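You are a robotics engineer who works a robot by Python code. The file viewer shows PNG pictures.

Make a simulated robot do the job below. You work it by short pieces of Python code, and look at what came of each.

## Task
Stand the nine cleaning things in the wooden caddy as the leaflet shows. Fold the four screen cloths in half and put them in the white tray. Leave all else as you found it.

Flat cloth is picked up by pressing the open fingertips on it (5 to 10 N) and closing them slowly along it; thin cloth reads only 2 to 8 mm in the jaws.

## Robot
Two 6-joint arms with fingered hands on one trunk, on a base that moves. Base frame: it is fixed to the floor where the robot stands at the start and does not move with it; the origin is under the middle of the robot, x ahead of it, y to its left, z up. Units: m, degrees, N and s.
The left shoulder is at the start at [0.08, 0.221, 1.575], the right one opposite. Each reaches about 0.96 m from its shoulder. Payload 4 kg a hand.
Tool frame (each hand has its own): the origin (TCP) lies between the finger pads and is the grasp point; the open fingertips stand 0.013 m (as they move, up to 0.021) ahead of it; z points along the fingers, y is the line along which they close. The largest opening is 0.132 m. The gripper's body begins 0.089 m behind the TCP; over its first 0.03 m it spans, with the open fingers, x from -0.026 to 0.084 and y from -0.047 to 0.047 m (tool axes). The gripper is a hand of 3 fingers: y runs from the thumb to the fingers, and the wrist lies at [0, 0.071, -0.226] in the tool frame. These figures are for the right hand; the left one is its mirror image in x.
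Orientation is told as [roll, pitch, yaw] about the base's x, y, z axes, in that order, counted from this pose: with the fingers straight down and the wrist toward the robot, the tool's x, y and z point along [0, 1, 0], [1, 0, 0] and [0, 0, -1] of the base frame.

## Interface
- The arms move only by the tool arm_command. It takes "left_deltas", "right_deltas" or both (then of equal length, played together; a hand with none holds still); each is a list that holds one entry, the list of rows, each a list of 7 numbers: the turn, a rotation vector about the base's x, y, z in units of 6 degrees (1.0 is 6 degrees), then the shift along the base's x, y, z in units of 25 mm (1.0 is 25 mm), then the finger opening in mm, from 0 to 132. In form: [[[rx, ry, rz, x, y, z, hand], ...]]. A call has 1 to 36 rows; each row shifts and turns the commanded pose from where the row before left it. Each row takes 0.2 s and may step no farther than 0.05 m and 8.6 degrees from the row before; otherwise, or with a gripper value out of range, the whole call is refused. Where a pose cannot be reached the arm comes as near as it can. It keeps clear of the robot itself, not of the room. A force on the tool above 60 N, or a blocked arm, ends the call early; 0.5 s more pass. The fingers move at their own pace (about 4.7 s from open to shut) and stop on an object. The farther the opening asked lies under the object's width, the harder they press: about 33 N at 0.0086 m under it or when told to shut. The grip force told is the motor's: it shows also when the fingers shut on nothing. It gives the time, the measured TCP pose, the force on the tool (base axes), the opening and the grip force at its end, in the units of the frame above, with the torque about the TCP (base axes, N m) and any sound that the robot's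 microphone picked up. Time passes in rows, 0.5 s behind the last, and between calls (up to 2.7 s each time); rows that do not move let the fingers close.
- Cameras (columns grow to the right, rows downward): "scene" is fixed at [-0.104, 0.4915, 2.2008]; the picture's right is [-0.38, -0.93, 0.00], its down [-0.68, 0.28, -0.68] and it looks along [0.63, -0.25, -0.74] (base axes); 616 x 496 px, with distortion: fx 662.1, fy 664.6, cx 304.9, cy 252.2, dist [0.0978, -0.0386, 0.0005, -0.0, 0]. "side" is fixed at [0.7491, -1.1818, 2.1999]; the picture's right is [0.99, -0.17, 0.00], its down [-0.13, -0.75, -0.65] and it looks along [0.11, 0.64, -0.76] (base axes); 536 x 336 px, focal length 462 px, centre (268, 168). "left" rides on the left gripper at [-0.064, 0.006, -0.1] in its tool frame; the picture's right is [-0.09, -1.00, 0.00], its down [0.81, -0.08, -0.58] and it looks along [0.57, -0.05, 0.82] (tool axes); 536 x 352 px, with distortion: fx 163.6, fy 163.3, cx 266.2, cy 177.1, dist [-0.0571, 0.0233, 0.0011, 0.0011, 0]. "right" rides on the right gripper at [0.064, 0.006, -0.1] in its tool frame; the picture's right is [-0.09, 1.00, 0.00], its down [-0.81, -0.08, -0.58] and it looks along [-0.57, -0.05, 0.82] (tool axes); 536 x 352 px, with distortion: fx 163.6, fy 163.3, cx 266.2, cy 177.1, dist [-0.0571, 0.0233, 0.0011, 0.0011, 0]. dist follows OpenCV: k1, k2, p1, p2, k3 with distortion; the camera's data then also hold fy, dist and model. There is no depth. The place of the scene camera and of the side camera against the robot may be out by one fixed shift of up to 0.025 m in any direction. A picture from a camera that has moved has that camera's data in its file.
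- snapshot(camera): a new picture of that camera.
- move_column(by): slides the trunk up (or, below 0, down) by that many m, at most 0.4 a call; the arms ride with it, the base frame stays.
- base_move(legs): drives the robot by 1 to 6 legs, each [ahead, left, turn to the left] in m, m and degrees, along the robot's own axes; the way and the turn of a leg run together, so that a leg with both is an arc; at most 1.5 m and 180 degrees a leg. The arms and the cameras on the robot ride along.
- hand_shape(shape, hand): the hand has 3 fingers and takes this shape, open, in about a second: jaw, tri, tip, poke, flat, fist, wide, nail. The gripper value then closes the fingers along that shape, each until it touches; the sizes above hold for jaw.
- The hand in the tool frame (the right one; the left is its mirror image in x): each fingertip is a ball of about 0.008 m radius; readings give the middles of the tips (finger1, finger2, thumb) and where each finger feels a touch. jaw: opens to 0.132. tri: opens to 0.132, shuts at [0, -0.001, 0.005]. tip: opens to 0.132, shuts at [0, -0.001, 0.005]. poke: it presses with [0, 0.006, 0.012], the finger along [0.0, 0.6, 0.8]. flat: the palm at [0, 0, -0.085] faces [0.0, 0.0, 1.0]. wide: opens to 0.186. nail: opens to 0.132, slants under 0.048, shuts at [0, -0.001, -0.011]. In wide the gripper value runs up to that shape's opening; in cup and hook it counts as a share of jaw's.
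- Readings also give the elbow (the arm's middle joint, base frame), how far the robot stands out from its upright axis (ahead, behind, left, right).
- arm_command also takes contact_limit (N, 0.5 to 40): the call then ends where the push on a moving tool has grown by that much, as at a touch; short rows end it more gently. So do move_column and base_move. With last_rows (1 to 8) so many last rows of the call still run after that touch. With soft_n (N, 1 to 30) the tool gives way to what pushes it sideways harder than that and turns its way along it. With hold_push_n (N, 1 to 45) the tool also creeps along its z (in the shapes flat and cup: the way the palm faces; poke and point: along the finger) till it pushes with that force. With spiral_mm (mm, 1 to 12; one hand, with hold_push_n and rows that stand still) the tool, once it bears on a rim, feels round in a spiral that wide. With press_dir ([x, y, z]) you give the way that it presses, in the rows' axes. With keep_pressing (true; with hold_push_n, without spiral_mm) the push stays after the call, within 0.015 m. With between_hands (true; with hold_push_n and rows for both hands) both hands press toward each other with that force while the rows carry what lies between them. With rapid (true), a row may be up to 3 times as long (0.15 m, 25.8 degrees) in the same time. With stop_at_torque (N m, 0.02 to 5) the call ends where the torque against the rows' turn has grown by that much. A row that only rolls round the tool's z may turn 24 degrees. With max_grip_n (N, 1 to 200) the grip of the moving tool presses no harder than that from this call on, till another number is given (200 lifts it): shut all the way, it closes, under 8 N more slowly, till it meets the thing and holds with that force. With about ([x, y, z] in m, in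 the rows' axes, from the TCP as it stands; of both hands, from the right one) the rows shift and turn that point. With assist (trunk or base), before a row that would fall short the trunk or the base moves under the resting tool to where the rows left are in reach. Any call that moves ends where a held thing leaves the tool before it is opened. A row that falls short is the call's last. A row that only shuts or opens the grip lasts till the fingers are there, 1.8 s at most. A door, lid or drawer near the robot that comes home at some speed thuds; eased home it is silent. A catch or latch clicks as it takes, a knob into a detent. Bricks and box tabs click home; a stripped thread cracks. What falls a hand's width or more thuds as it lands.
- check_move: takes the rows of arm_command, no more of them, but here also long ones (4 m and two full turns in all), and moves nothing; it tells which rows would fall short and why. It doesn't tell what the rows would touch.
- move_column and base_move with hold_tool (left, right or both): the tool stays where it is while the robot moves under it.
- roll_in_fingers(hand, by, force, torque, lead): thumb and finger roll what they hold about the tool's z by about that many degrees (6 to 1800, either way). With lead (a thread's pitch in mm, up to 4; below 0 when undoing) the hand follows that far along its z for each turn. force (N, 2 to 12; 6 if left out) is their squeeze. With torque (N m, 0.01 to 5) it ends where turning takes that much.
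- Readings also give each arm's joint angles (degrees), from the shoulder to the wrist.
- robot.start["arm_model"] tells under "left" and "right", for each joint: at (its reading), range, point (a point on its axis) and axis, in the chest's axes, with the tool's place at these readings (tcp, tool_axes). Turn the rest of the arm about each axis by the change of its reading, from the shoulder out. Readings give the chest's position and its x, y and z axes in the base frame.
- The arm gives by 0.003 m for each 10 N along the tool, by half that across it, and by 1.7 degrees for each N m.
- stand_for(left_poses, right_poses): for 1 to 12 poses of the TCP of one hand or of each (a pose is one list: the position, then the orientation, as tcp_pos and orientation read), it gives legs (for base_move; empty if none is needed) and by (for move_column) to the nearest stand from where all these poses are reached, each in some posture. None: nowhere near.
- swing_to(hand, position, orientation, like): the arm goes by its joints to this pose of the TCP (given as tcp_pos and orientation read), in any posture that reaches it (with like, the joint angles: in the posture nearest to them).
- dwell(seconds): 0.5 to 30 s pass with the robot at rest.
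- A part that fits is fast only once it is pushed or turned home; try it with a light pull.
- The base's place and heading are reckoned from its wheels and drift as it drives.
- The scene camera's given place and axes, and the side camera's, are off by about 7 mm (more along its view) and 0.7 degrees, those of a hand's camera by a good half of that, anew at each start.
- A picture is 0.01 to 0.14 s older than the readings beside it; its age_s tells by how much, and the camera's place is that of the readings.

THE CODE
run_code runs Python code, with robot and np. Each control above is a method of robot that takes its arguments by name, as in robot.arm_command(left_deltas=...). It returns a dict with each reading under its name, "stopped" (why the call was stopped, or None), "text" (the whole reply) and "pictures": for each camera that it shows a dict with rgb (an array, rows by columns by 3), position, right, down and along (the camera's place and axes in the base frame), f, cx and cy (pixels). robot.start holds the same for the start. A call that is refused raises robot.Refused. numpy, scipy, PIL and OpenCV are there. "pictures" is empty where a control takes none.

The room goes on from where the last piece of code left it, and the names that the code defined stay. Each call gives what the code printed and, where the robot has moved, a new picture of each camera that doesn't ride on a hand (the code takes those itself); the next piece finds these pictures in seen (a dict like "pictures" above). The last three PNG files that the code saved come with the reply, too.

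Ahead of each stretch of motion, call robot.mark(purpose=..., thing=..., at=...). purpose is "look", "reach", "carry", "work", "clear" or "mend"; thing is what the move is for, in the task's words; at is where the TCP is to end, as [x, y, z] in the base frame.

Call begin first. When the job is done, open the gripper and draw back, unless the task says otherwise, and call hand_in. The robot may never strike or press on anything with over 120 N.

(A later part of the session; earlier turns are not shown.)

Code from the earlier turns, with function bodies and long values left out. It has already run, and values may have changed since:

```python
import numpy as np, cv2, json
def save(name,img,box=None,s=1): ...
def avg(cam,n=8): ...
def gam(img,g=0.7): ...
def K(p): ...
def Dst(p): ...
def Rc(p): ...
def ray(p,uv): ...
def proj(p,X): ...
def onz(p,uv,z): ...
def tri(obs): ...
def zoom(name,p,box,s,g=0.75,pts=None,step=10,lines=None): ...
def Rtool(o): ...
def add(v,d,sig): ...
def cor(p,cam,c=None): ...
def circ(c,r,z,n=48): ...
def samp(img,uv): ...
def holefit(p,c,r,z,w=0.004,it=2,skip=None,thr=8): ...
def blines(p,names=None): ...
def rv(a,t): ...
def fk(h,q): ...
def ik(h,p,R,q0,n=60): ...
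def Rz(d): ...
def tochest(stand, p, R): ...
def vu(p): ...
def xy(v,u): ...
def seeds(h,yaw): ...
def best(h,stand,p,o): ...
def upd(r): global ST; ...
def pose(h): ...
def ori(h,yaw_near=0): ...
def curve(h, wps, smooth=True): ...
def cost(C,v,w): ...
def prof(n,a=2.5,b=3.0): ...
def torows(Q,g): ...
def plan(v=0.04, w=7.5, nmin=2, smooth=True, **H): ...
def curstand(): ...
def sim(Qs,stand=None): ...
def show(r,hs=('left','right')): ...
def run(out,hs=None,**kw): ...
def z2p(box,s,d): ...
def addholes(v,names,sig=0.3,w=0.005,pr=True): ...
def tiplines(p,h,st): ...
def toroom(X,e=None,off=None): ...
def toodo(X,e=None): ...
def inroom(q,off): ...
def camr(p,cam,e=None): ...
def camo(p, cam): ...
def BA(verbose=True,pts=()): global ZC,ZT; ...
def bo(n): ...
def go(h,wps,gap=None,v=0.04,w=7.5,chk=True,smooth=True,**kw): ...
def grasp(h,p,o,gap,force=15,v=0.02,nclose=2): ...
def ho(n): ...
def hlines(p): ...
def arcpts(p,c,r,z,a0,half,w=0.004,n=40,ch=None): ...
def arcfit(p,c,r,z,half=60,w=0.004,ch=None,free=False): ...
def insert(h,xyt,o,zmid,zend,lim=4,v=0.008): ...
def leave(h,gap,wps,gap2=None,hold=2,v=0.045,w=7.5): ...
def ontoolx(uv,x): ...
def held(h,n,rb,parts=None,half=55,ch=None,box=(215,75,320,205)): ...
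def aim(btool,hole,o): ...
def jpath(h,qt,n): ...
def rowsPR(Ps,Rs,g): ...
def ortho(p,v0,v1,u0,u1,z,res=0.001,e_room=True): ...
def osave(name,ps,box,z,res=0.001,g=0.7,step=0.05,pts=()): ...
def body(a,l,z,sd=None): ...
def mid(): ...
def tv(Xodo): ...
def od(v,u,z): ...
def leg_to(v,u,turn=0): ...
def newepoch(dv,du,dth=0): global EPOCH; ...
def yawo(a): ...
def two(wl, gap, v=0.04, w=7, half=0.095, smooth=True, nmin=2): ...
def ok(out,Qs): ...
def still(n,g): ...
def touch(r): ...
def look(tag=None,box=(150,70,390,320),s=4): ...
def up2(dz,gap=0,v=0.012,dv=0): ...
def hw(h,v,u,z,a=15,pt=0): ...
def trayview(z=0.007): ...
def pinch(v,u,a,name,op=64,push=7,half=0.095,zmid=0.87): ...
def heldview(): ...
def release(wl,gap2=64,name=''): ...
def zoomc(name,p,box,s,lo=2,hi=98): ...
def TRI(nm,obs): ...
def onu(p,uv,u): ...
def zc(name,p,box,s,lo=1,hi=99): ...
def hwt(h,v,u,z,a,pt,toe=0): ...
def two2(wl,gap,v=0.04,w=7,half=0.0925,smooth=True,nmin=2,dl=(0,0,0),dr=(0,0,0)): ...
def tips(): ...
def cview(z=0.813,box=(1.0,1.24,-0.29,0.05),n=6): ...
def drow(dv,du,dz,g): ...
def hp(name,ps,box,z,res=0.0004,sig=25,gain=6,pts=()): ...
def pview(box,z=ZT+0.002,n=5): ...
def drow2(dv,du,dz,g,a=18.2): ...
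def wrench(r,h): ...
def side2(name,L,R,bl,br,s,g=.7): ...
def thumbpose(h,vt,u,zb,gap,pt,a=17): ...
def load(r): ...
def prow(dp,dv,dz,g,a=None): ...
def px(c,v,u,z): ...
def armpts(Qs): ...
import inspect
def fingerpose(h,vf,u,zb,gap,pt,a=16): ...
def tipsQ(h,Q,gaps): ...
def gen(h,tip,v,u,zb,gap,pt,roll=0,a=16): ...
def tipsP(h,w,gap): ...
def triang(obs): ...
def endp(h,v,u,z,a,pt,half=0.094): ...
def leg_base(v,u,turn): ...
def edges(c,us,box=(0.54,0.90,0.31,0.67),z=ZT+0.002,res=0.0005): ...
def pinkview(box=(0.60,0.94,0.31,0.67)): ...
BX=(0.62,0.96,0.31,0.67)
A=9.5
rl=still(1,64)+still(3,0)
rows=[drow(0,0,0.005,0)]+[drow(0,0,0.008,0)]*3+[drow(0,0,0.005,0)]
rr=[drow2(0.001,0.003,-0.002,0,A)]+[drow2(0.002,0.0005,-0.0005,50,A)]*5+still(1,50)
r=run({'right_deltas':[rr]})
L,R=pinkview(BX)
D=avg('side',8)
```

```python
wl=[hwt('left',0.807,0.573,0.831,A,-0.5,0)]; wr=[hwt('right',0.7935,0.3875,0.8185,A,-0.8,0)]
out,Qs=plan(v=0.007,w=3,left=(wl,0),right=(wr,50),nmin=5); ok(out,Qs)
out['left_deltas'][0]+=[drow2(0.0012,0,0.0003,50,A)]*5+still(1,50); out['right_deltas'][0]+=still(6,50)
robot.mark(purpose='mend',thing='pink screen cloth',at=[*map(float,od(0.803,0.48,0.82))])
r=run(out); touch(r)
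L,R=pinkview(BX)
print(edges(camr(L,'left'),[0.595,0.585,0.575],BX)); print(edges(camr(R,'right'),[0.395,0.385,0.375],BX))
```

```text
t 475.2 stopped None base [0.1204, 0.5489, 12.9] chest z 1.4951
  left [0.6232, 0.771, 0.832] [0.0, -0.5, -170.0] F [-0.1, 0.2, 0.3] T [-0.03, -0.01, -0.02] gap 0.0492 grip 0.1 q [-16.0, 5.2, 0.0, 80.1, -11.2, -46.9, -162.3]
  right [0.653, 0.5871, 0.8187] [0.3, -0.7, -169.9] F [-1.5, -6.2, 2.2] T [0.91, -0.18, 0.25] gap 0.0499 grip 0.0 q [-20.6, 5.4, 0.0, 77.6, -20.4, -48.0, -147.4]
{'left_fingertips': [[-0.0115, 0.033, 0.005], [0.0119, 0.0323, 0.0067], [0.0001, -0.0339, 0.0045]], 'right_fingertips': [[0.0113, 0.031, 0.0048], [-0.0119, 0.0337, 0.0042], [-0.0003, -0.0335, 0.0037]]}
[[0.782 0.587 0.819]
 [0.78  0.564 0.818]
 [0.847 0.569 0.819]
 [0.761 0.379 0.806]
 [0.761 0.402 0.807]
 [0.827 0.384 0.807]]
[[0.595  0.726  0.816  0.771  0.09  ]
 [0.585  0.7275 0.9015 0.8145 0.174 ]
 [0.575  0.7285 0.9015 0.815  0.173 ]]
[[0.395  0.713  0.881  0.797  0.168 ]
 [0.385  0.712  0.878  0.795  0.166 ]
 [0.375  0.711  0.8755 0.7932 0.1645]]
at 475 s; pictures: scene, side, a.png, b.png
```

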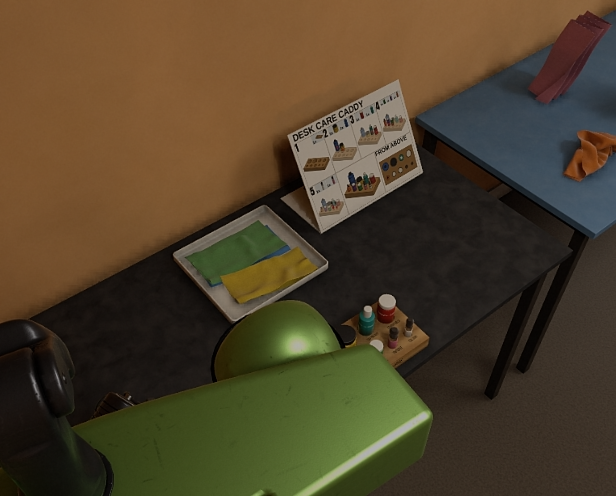

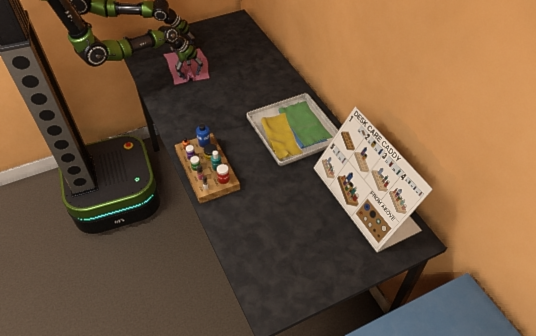

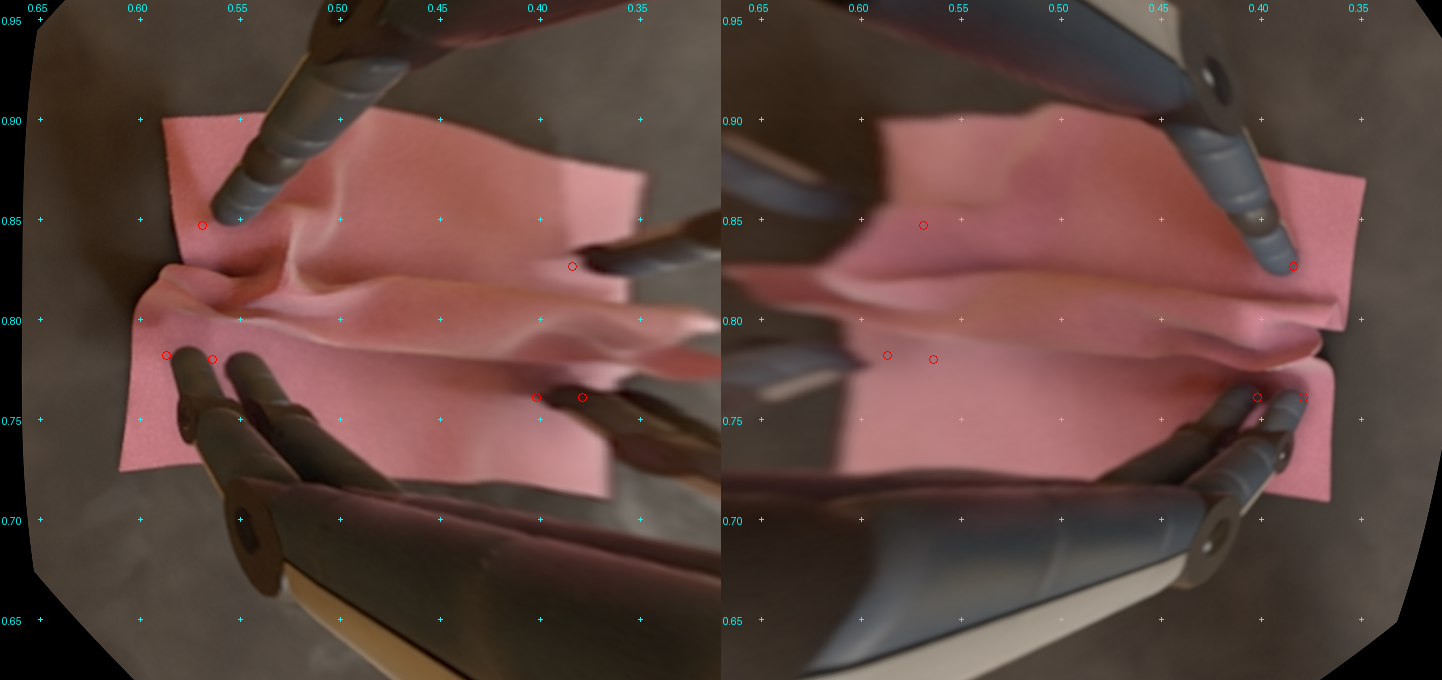

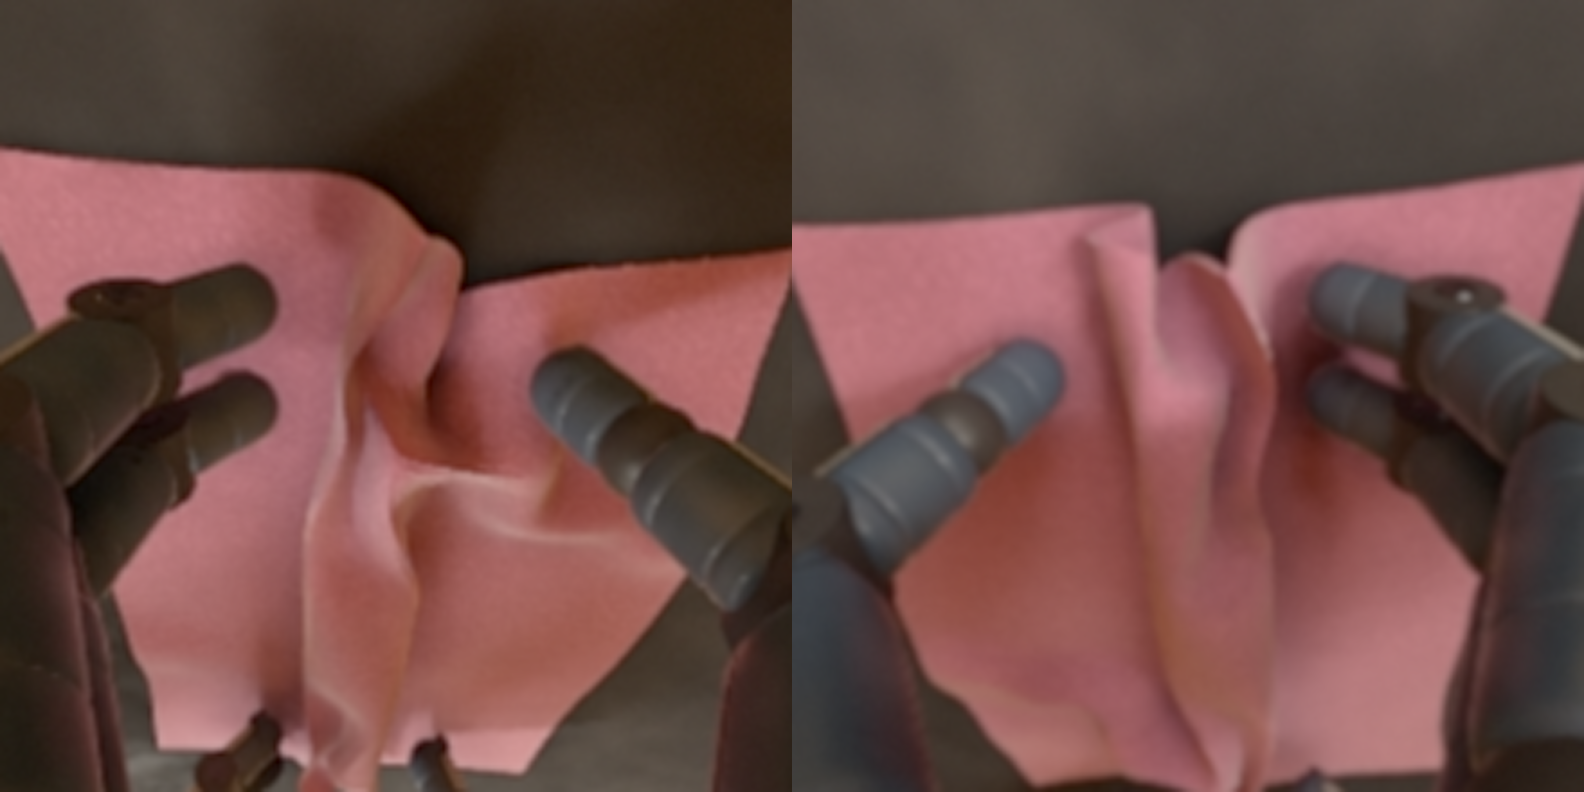

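```python
wl=[hwt('left',0.8148,0.572,0.8178,A,-0.8,0)]; wr=[hwt('right',0.7935,0.3885,0.8178,A,-0.8,0)]
out,Qs=plan(v=0.007,w=3,left=(wl,50),right=(wr,50),nmin=4); ok(out,Qs)
for k in out: out[k][0]+=still(3,0)
robot.mark(purpose='work',thing='pink screen cloth',at=[*map(float,od(0.804,0.48,0.818))])
r=run(out); touch(r)
L,R=pinkview(BX)
print(edges(camr(L,'left'),[0.595,0.585,0.575],BX)); print(edges(camr(R,'right'),[0.395,0.385,0.375],BX))
```

```text
t 479.7 stopped None base [0.1204, 0.5489, 12.9] chest z 1.4951
  left [0.6238, 0.7703, 0.8191] [-0.2, -1.0, -170.0] F [-0.3, -1.8, 1.6] T [0.0, 0.07, 0.0] gap 0.0 grip 24.9 q [-16.2, 6.2, 0.0, 76.8, -11.8, -45.2, -161.6]
  right [0.6525, 0.5885, 0.8177] [-0.4, -1.0, -170.4] F [-1.7, -5.8, 3.6] T [0.97, -0.1, 0.27] gap 0.0 grip 25.1 q [-20.5, 5.6, 0.0, 77.2, -19.8, -47.9, -147.1]
{'left_mean force': [-0.68, -1.79, 1.8], 'left_fingertips': [[-0.012, 0.0042, 0.0061], [0.012, 0.0034, 0.0054], [-0.0001, -0.0087, 0.0044]], 'right_mean force': [-1.92, -6.05, 3.12], 'right_fingertips': [[0.0118, 0.0061, 0.0048], [-0.012, 0.008, 0.0052], [0.0, -0.0066, 0.0035]]}
[[0.811 0.584 0.805]
 [0.809 0.56  0.806]
 [0.822 0.571 0.807]
 [0.786 0.378 0.805]
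 [0.786 0.401 0.805]
 [0.8   0.388 0.806]]
[[0.595  0.7445 0.828  0.7862 0.0835]
 [0.585  0.745  0.895  0.82   0.15  ]
 [0.575  0.7455 0.895  0.8202 0.1495]]
[[0.395  0.724  0.876  0.8    0.152 ]
 [0.385  0.7225 0.872  0.7972 0.1495]
 [0.375  0.7205 0.8695 0.795  0.149 ]]
at 480 s; pictures: scene, side, a.png, b.png
```

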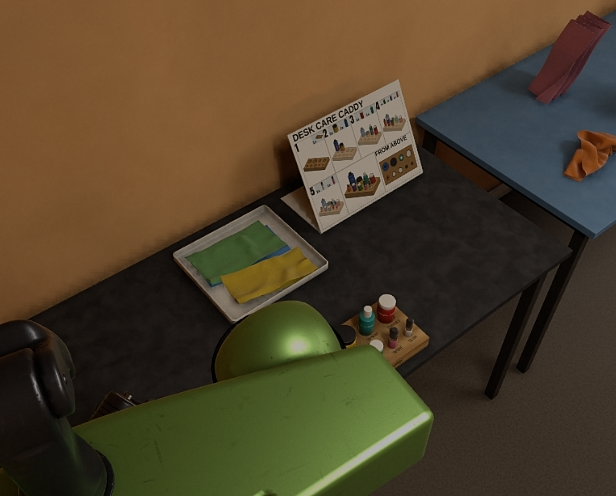

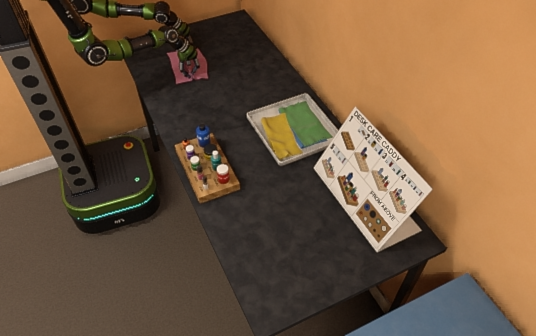

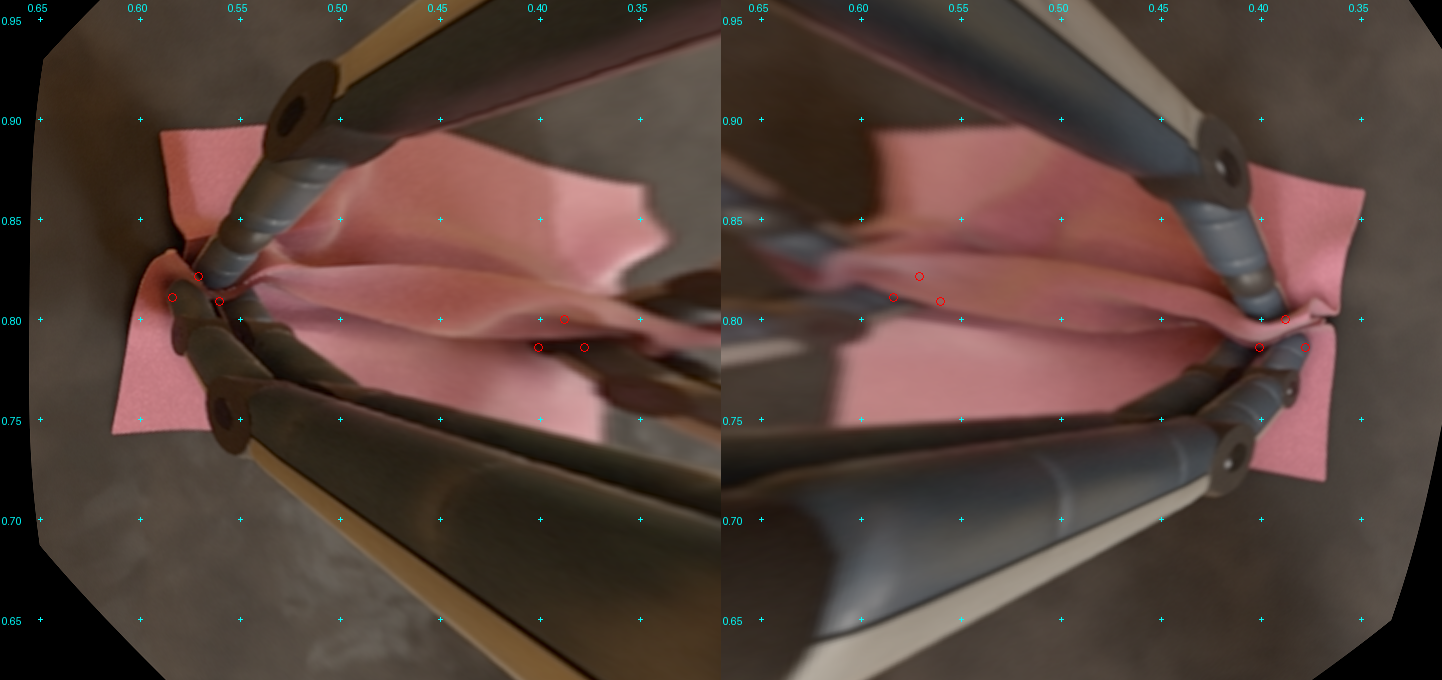

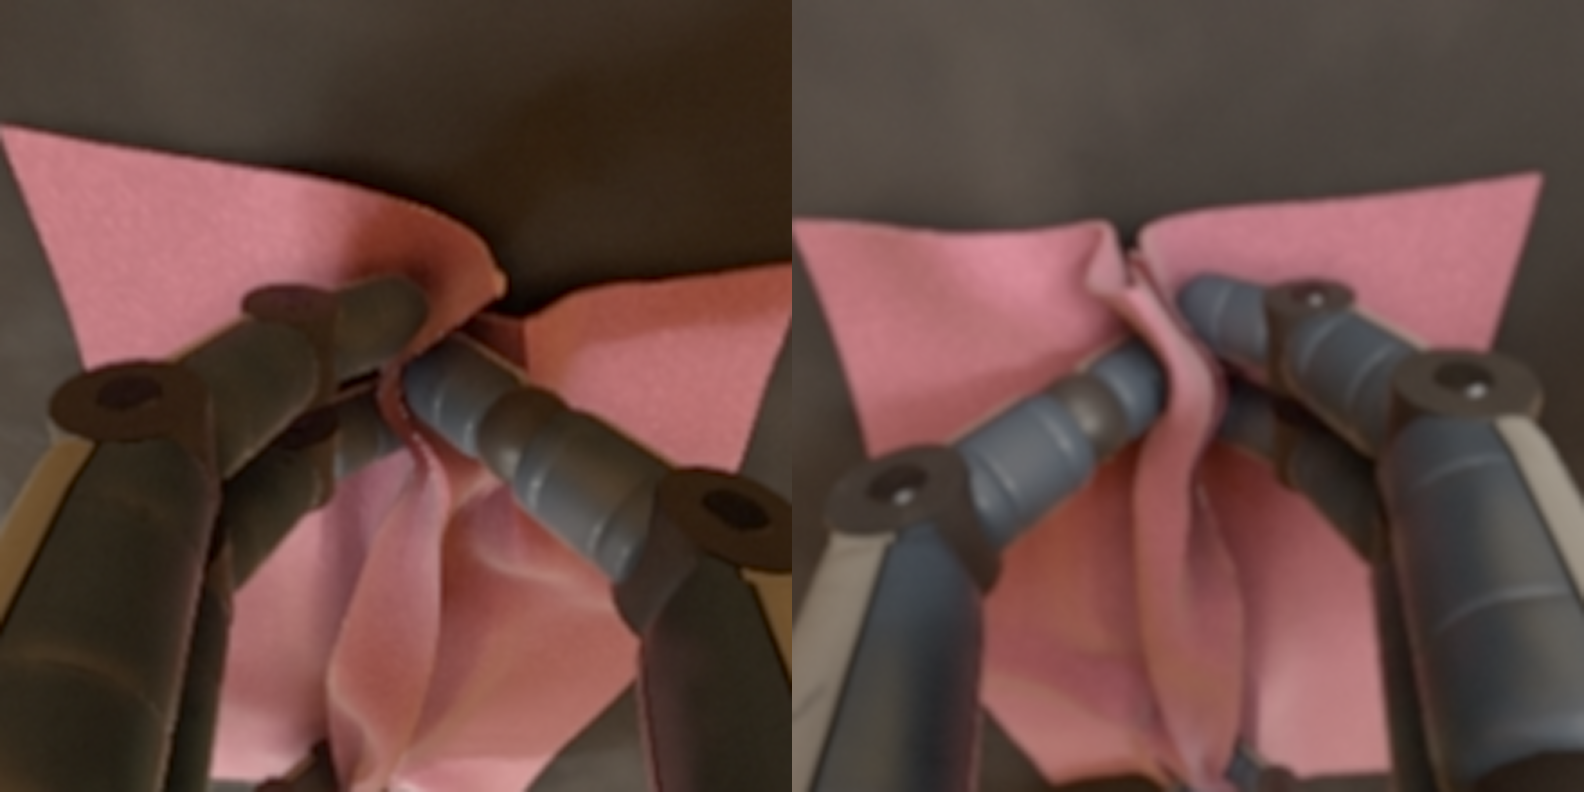

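```python
pl,pr_=[tv(pose(h)[0]) for h in('left','right')]; cm=(pl+pr_)/2; HF=np.linalg.norm(pl-pr_)/2-0.0003; print(cm,HF)
wl=[hwt('left',pl[0],pl[1]-0.0003,0.86,A,0,0),endp('left',cm[0],cm[1],0.915,10.5,3,HF),endp('left',cm[0],cm[1],0.965,12,8,HF)]
wr=[hwt('right',pr_[0],pr_[1]+0.0003,0.86,A,0,0),endp('right',cm[0],cm[1],0.915,10.5,3,HF),endp('right',cm[0],cm[1],0.965,12,8,HF)]
out,Qs=plan(v=0.015,w=3,left=(wl,0),right=(wr,0),nmin=10); sim(Qs); ok(out,Qs)
print(np.linalg.norm(Qs['left'][:,:3]-Qs['right'][:,:3],axis=1).round(4))
robot.mark(purpose='carry',thing='pink screen cloth',at=[*map(float,od(cm[0],cm[1],0.965))])
r=run(out); touch(r)
L=avg('left',6); R=avg('right',6); D=avg('side',10)
side2('b.png',L,R,(160,60,380,280),(156,60,376,280),3.6); zoom('c.png',D,(135,15,225,90),12,step=0)
```

```text
[0.80354811 0.48007623] 0.09172571651446128
left rows 13 min margin 9 at 5 max err 0.0001 elbow z 1.12 q end [ -18.   -1.  107.  -15.  -60. -160.]
right rows 13 min margin 16 at 13 max err 0.0001 elbow z 1.12 q end [ -22.    0.  106.  -19.  -62. -156.]
[0.1841 0.184  0.1839 0.1837 0.1835 0.1833 0.1833 0.1834 0.1835 0.1835 0.1835 0.1835 0.1835 0.1835]
t 483.2 stopped None base [0.1204, 0.5489, 12.9] chest z 1.4951
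  left [0.6188, 0.7692, 0.9639] [0.1, 8.2, -167.7] F [0.1, -2.2, -0.6] T [0.14, -0.04, 0.02] gap 0.0 grip 24.8 q [-18.0, -0.5, 0.0, 106.5, -14.6, -59.9, -160.9]
  right [0.6584, 0.5898, 0.9643] [0.2, 7.6, -167.6] F [-1.3, -5.0, 0.9] T [0.89, -0.1, 0.36] gap 0.0 grip 24.9 q [-21.8, 0.9, 0.0, 105.2, -18.9, -62.0, -155.4]
{'left_fingertips': [[-0.012, 0.0042, 0.0061], [0.012, 0.0034, 0.0054], [0.0006, -0.008, 0.0038]], 'right_fingertips': [[0.0118, 0.0061, 0.0048], [-0.012, 0.008, 0.0052], [0.0, -0.0066, 0.0035]]}
at 483 s; pictures: scene, side, b.png, c.png
```

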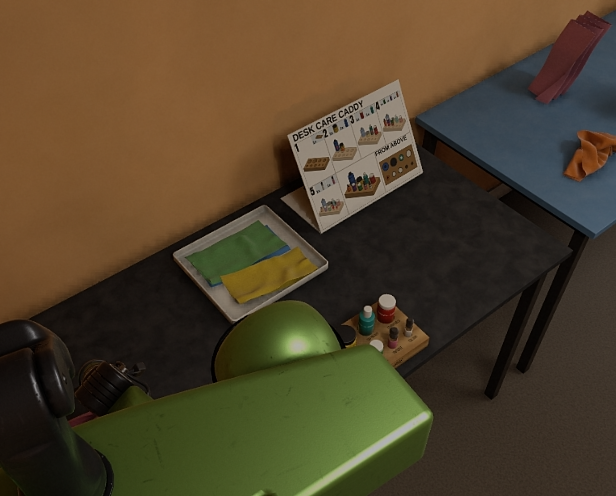

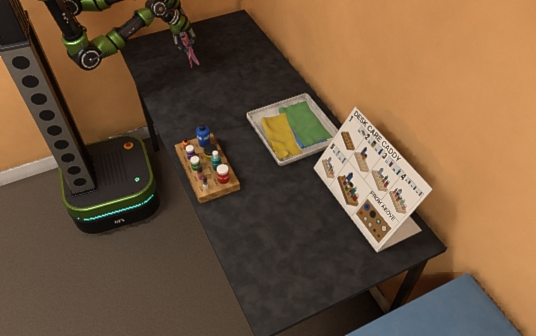

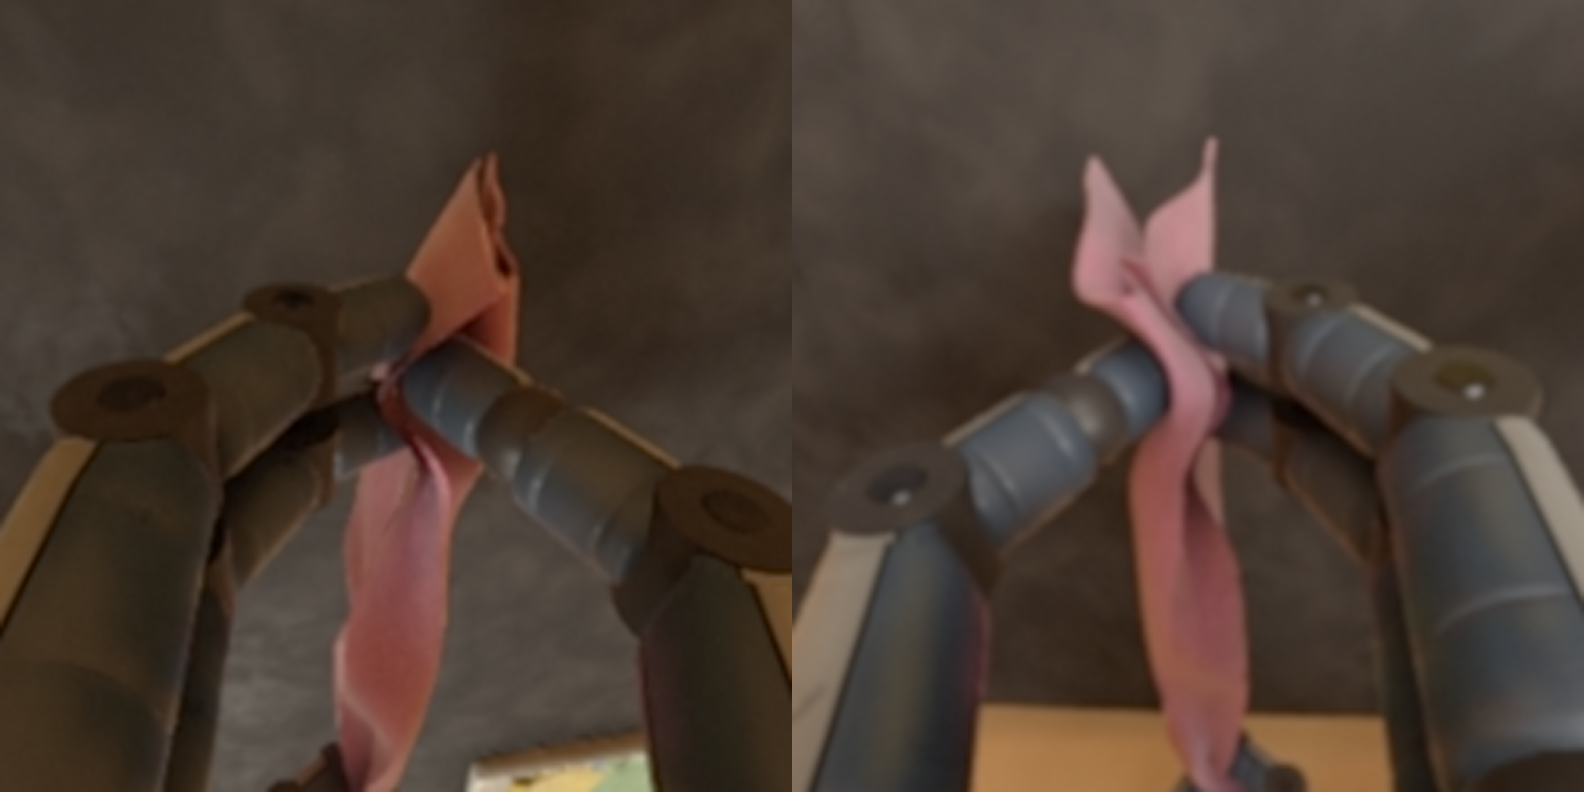

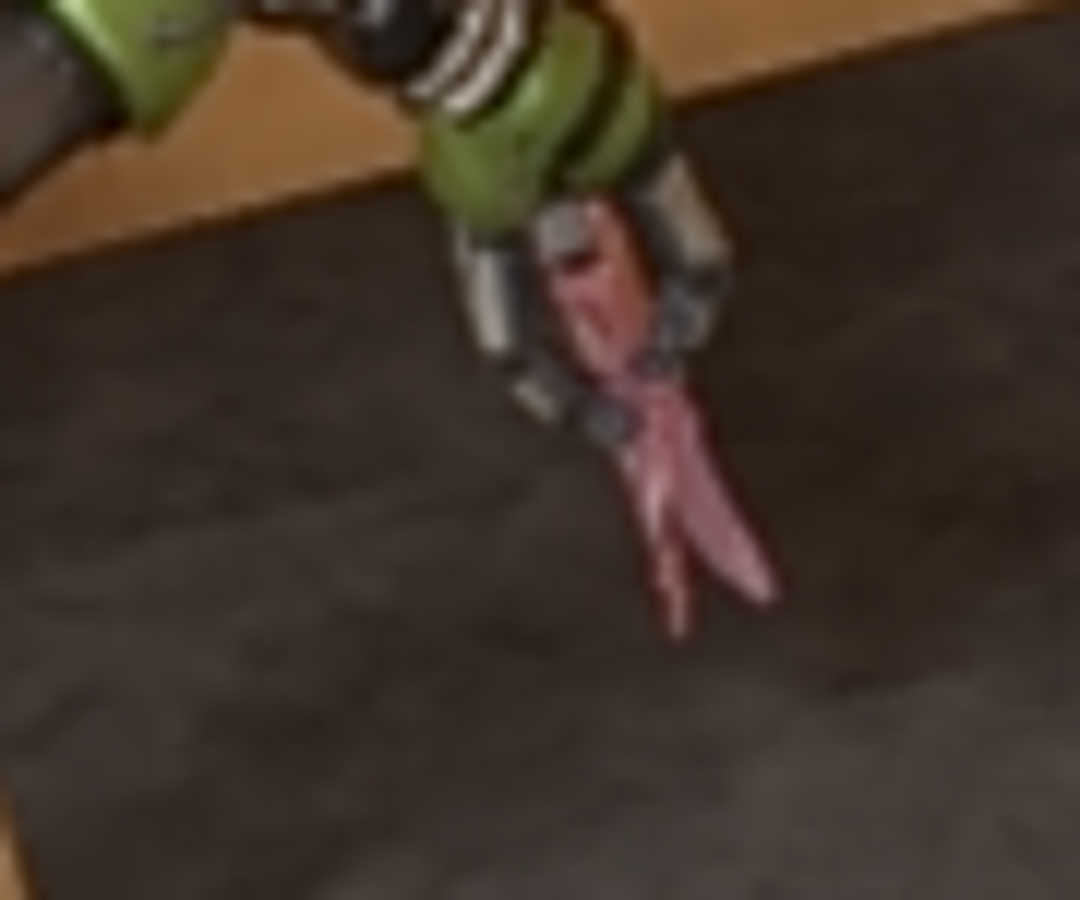

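```python
hb=15+(curstand()[2]-yawo(15)); print(hb)
lg=leg_base(0.409,-0.158,17.2-hb); print(lg)
robot.mark(purpose='carry',thing='pink screen cloth',at=[*map(float,od(0.95,-0.128,0.965))])
r=upd(robot.base_move(legs=[lg])); show(r); print(r['stopped']); print(tv(mid()))
L,R,S,D=heldview()
```

```text
12.473695251591199
[0.14111227806918053, -0.6495993477730295, 4.7263047484088005]
t 487.1 stopped None base [0.4237, -0.04, 17.6] chest z 1.4951
  left [0.9048, 0.2228, 0.9639] [0.2, 8.2, -163.4] F [0.8, -2.3, -0.5] T [0.11, 0.03, 0.0] gap 0.0 grip 24.9 q [-18.0, -0.5, 0.0, 106.5, -14.6, -59.9, -160.9]
  right [0.9575, 0.0463, 0.9645] [0.4, 7.9, -163.3] F [-1.1, -5.0, 0.8] T [0.95, -0.06, 0.39] gap 0.0 grip 24.7 q [-21.9, 0.7, 0.0, 105.4, -19.3, -61.8, -155.2]
None
[ 0.94106291 -0.12308229]
at 487 s; pictures: scene, side, a.png, b.png, c.png
```

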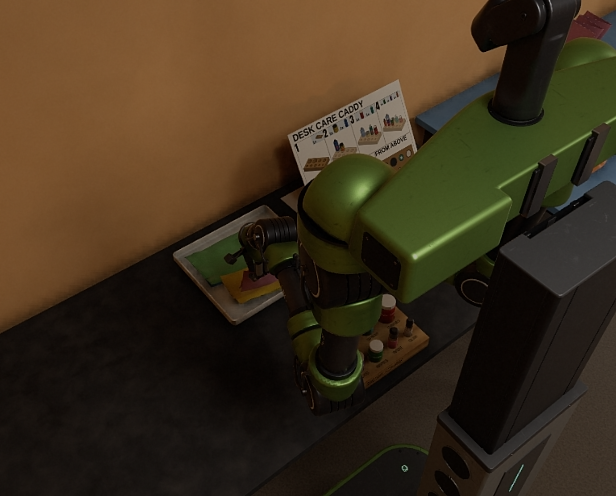

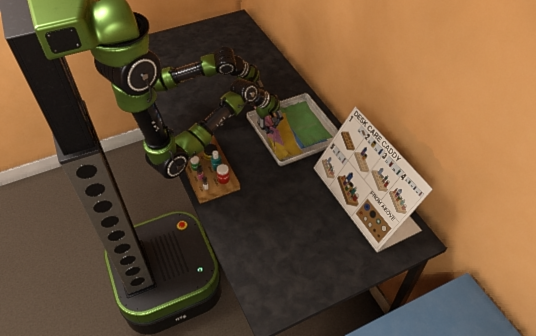

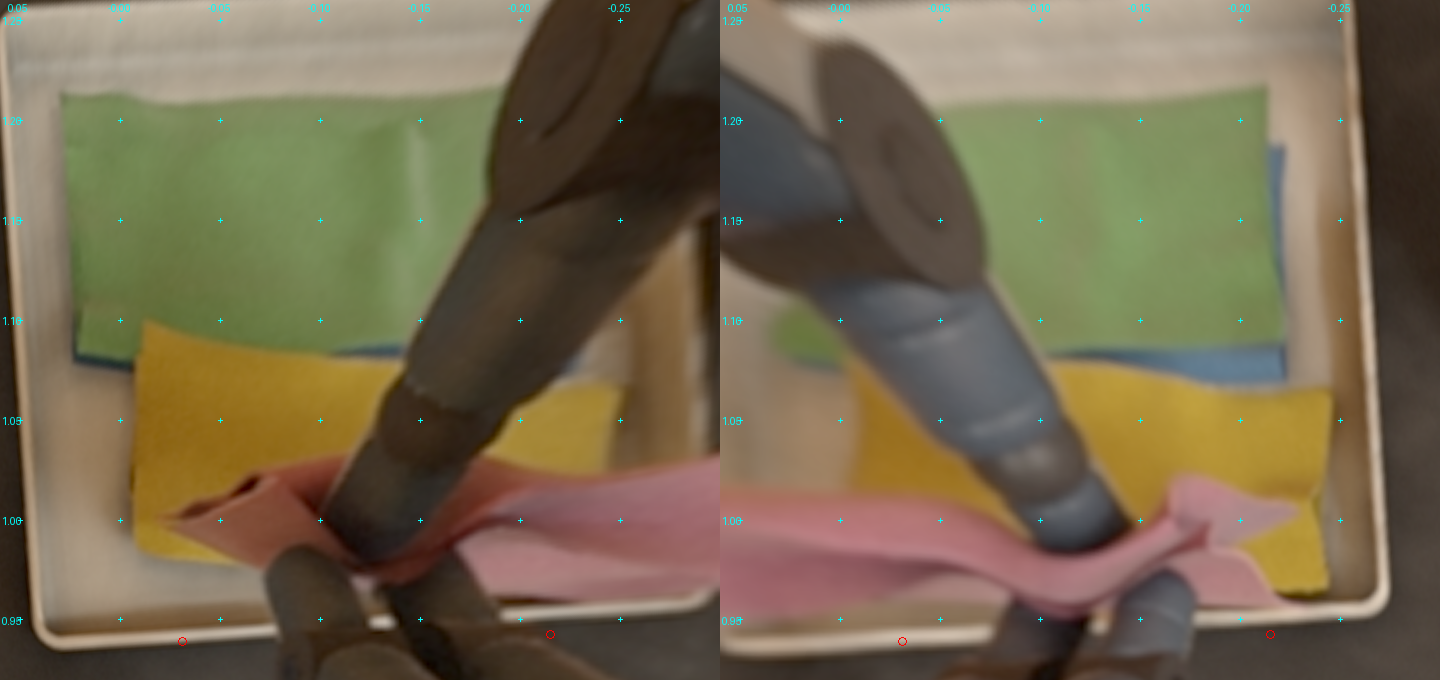

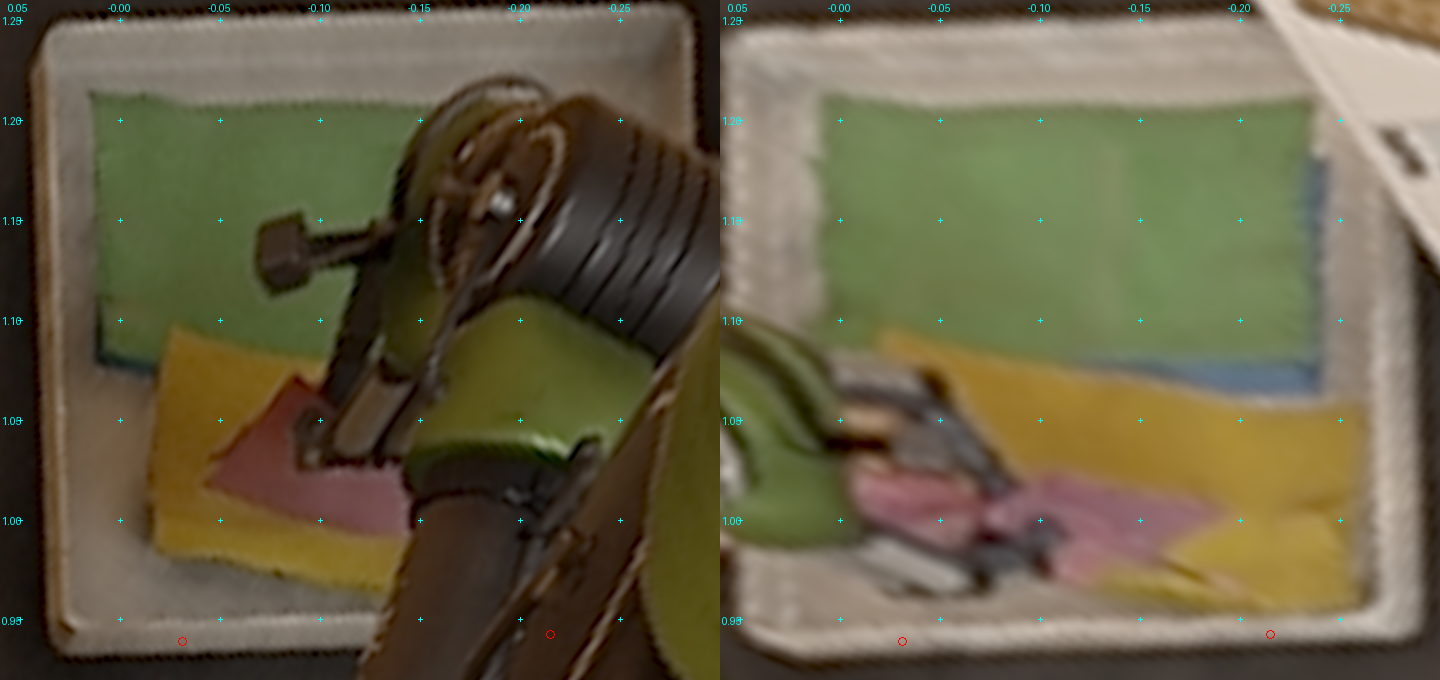

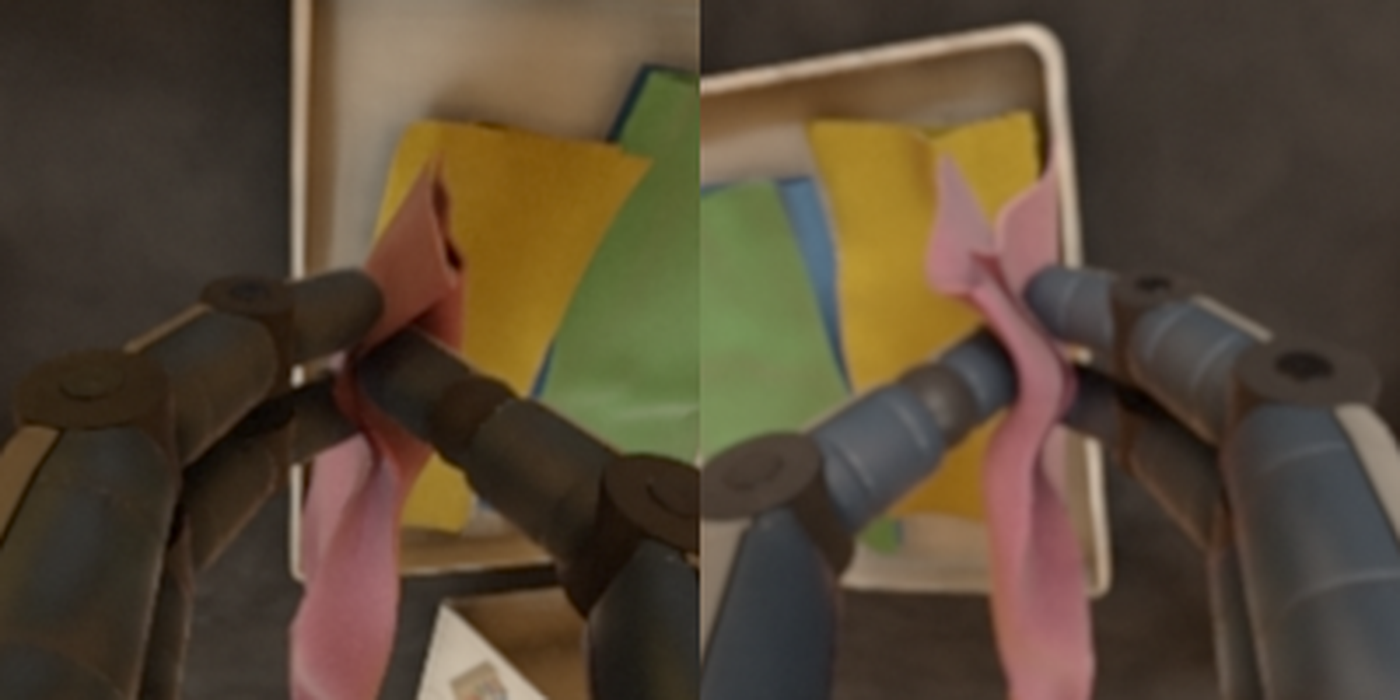

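```python
z_=ZT+0.008
pl_=px(camr(L,'left'),1.000,-0.020,z_); pr1=px(camr(R,'right'),1.004,-0.230,z_); pr2=px(camr(R,'right'),0.955,-0.236,z_)
ps=px(camr(S,'scene'),1.018,-0.043,z_); pd1=px(camr(D,'side'),1.003,-0.194,z_); pd2=px(camr(D,'side'),0.963,-0.208,z_)
newepoch(-0.0035,-0.0145)
f2=lambda p:tuple(np.ravel(p)[:2])
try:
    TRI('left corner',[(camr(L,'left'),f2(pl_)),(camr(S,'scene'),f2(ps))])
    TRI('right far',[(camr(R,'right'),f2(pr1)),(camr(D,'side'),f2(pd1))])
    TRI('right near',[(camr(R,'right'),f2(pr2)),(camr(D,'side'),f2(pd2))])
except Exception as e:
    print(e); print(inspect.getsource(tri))
print(tv(mid()),tips(), 15+(curstand()[2]-yawo(15)))
osave('a.png',[camr(L,'left'),camr(R,'right')],(0.92,1.26,-0.30,0.06),z_,res=0.0005,g=0.6)
```

```text
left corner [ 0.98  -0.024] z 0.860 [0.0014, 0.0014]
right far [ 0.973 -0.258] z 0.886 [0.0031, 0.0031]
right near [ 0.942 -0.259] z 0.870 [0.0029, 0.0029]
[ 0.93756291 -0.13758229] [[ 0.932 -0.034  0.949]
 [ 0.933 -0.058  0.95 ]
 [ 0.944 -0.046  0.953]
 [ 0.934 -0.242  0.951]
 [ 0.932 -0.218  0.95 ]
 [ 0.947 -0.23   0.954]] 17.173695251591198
at 487 s; pictures: a.png
```

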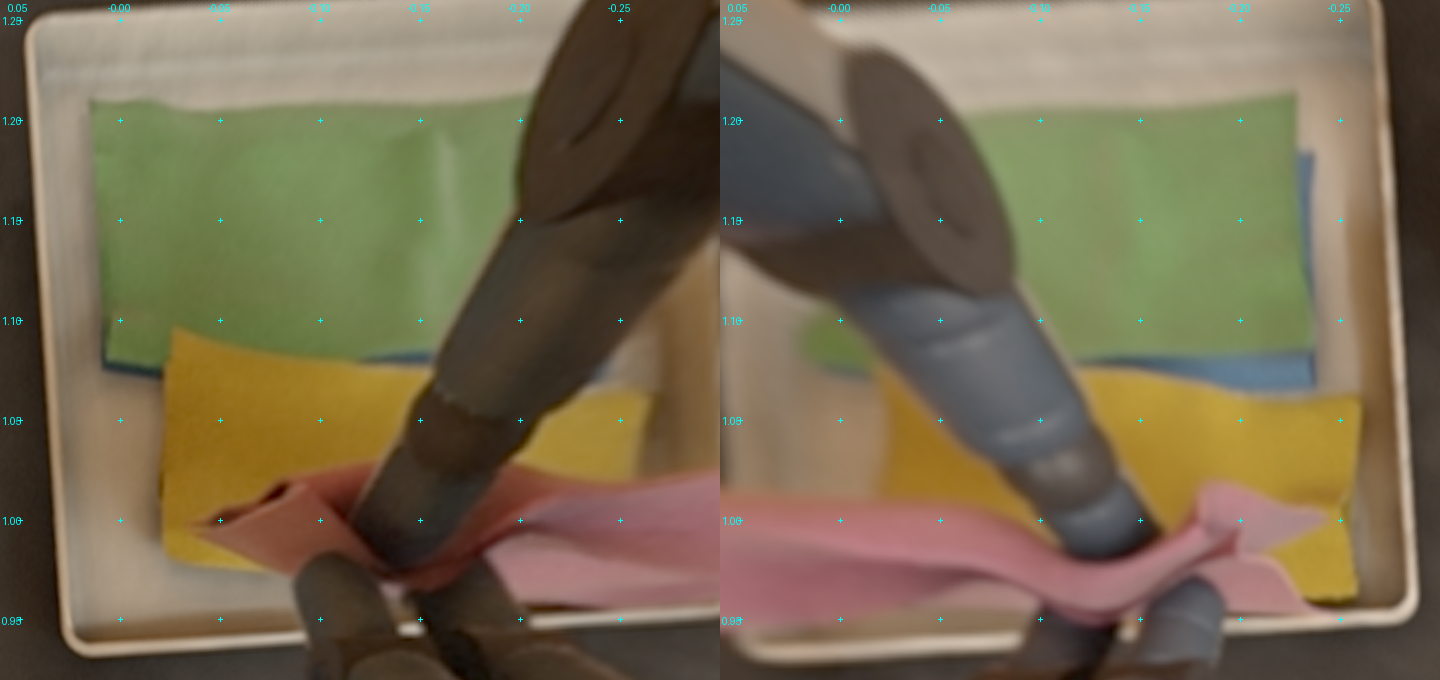

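```python
A=15.8; uc=-0.13; HF=0.0908
wl=[(1.04,-0.134,0.96,16.3,12),(1.128,uc,0.940,A,16),(1.130,uc,0.919,A,18),(1.092,uc,0.895,A,20),(1.058,uc,0.870,A,21),(1.035,uc,0.847,A,21),(1.020,uc,0.8305,A,20)]
out,Qs=two(wl,0,v=0.016,w=3.5,half=HF); sim(Qs); ok(out,Qs)
robot.mark(purpose='carry',thing='pink screen cloth',at=[*map(float,od(1.02,uc,0.8305))])
r=run(out); print(tips())
L=avg('left',6); R=avg('right',6); S=avg('scene',6); D=avg('side',8)
TB=(0.92,1.26,-0.30,0.06)
osave('a.png',[camr(L,'left'),camr(R,'right')],TB,0.813,res=0.0005,g=0.6,pts=tips()[:,:2])
side2('b.png',L,R,(130,40,400,300),(136,40,406,300),3)
osave('c.png',[camr(S,'scene'),camr(D,'side')],TB,0.813,res=0.0005,g=0.6)
```

```text
left rows 25 min margin 9 at 11 max err 0.0001 elbow z 1.12 q end [ -16.    8.   70.  -35.  -22. -140.]
right rows 25 min margin 16 at 7 max err 0.0001 elbow z 1.12 q end [ -21.    9.   68.  -46.  -27. -125.]
t 493.0 stopped None base [0.4237, -0.0401, 17.6] chest z 1.4951
  left [0.9839, 0.25, 0.8305] [0.1, 19.9, -163.5] F [0.1, -1.6, 0.2] T [0.1, 0.01, 0.07] gap 0.0 grip 24.9 q [-15.7, 7.5, 0.0, 70.4, -34.8, -22.4, -139.7]
  right [1.0341, 0.0753, 0.8301] [0.1, 20.1, -163.7] F [0.3, -5.5, 1.2] T [0.8, 0.16, 0.58] gap 0.0 grip 24.9 q [-20.8, 8.7, 0.0, 68.7, -46.4, -26.7, -125.5]
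[[ 1.017 -0.028  0.815]
 [ 1.018 -0.052  0.816]
 [ 1.028 -0.041  0.822]
 [ 1.017 -0.234  0.816]
 [ 1.016 -0.21   0.814]
 [ 1.028 -0.222  0.821]]
at 493 s; pictures: scene, side, a.png, b.png, c.png
```

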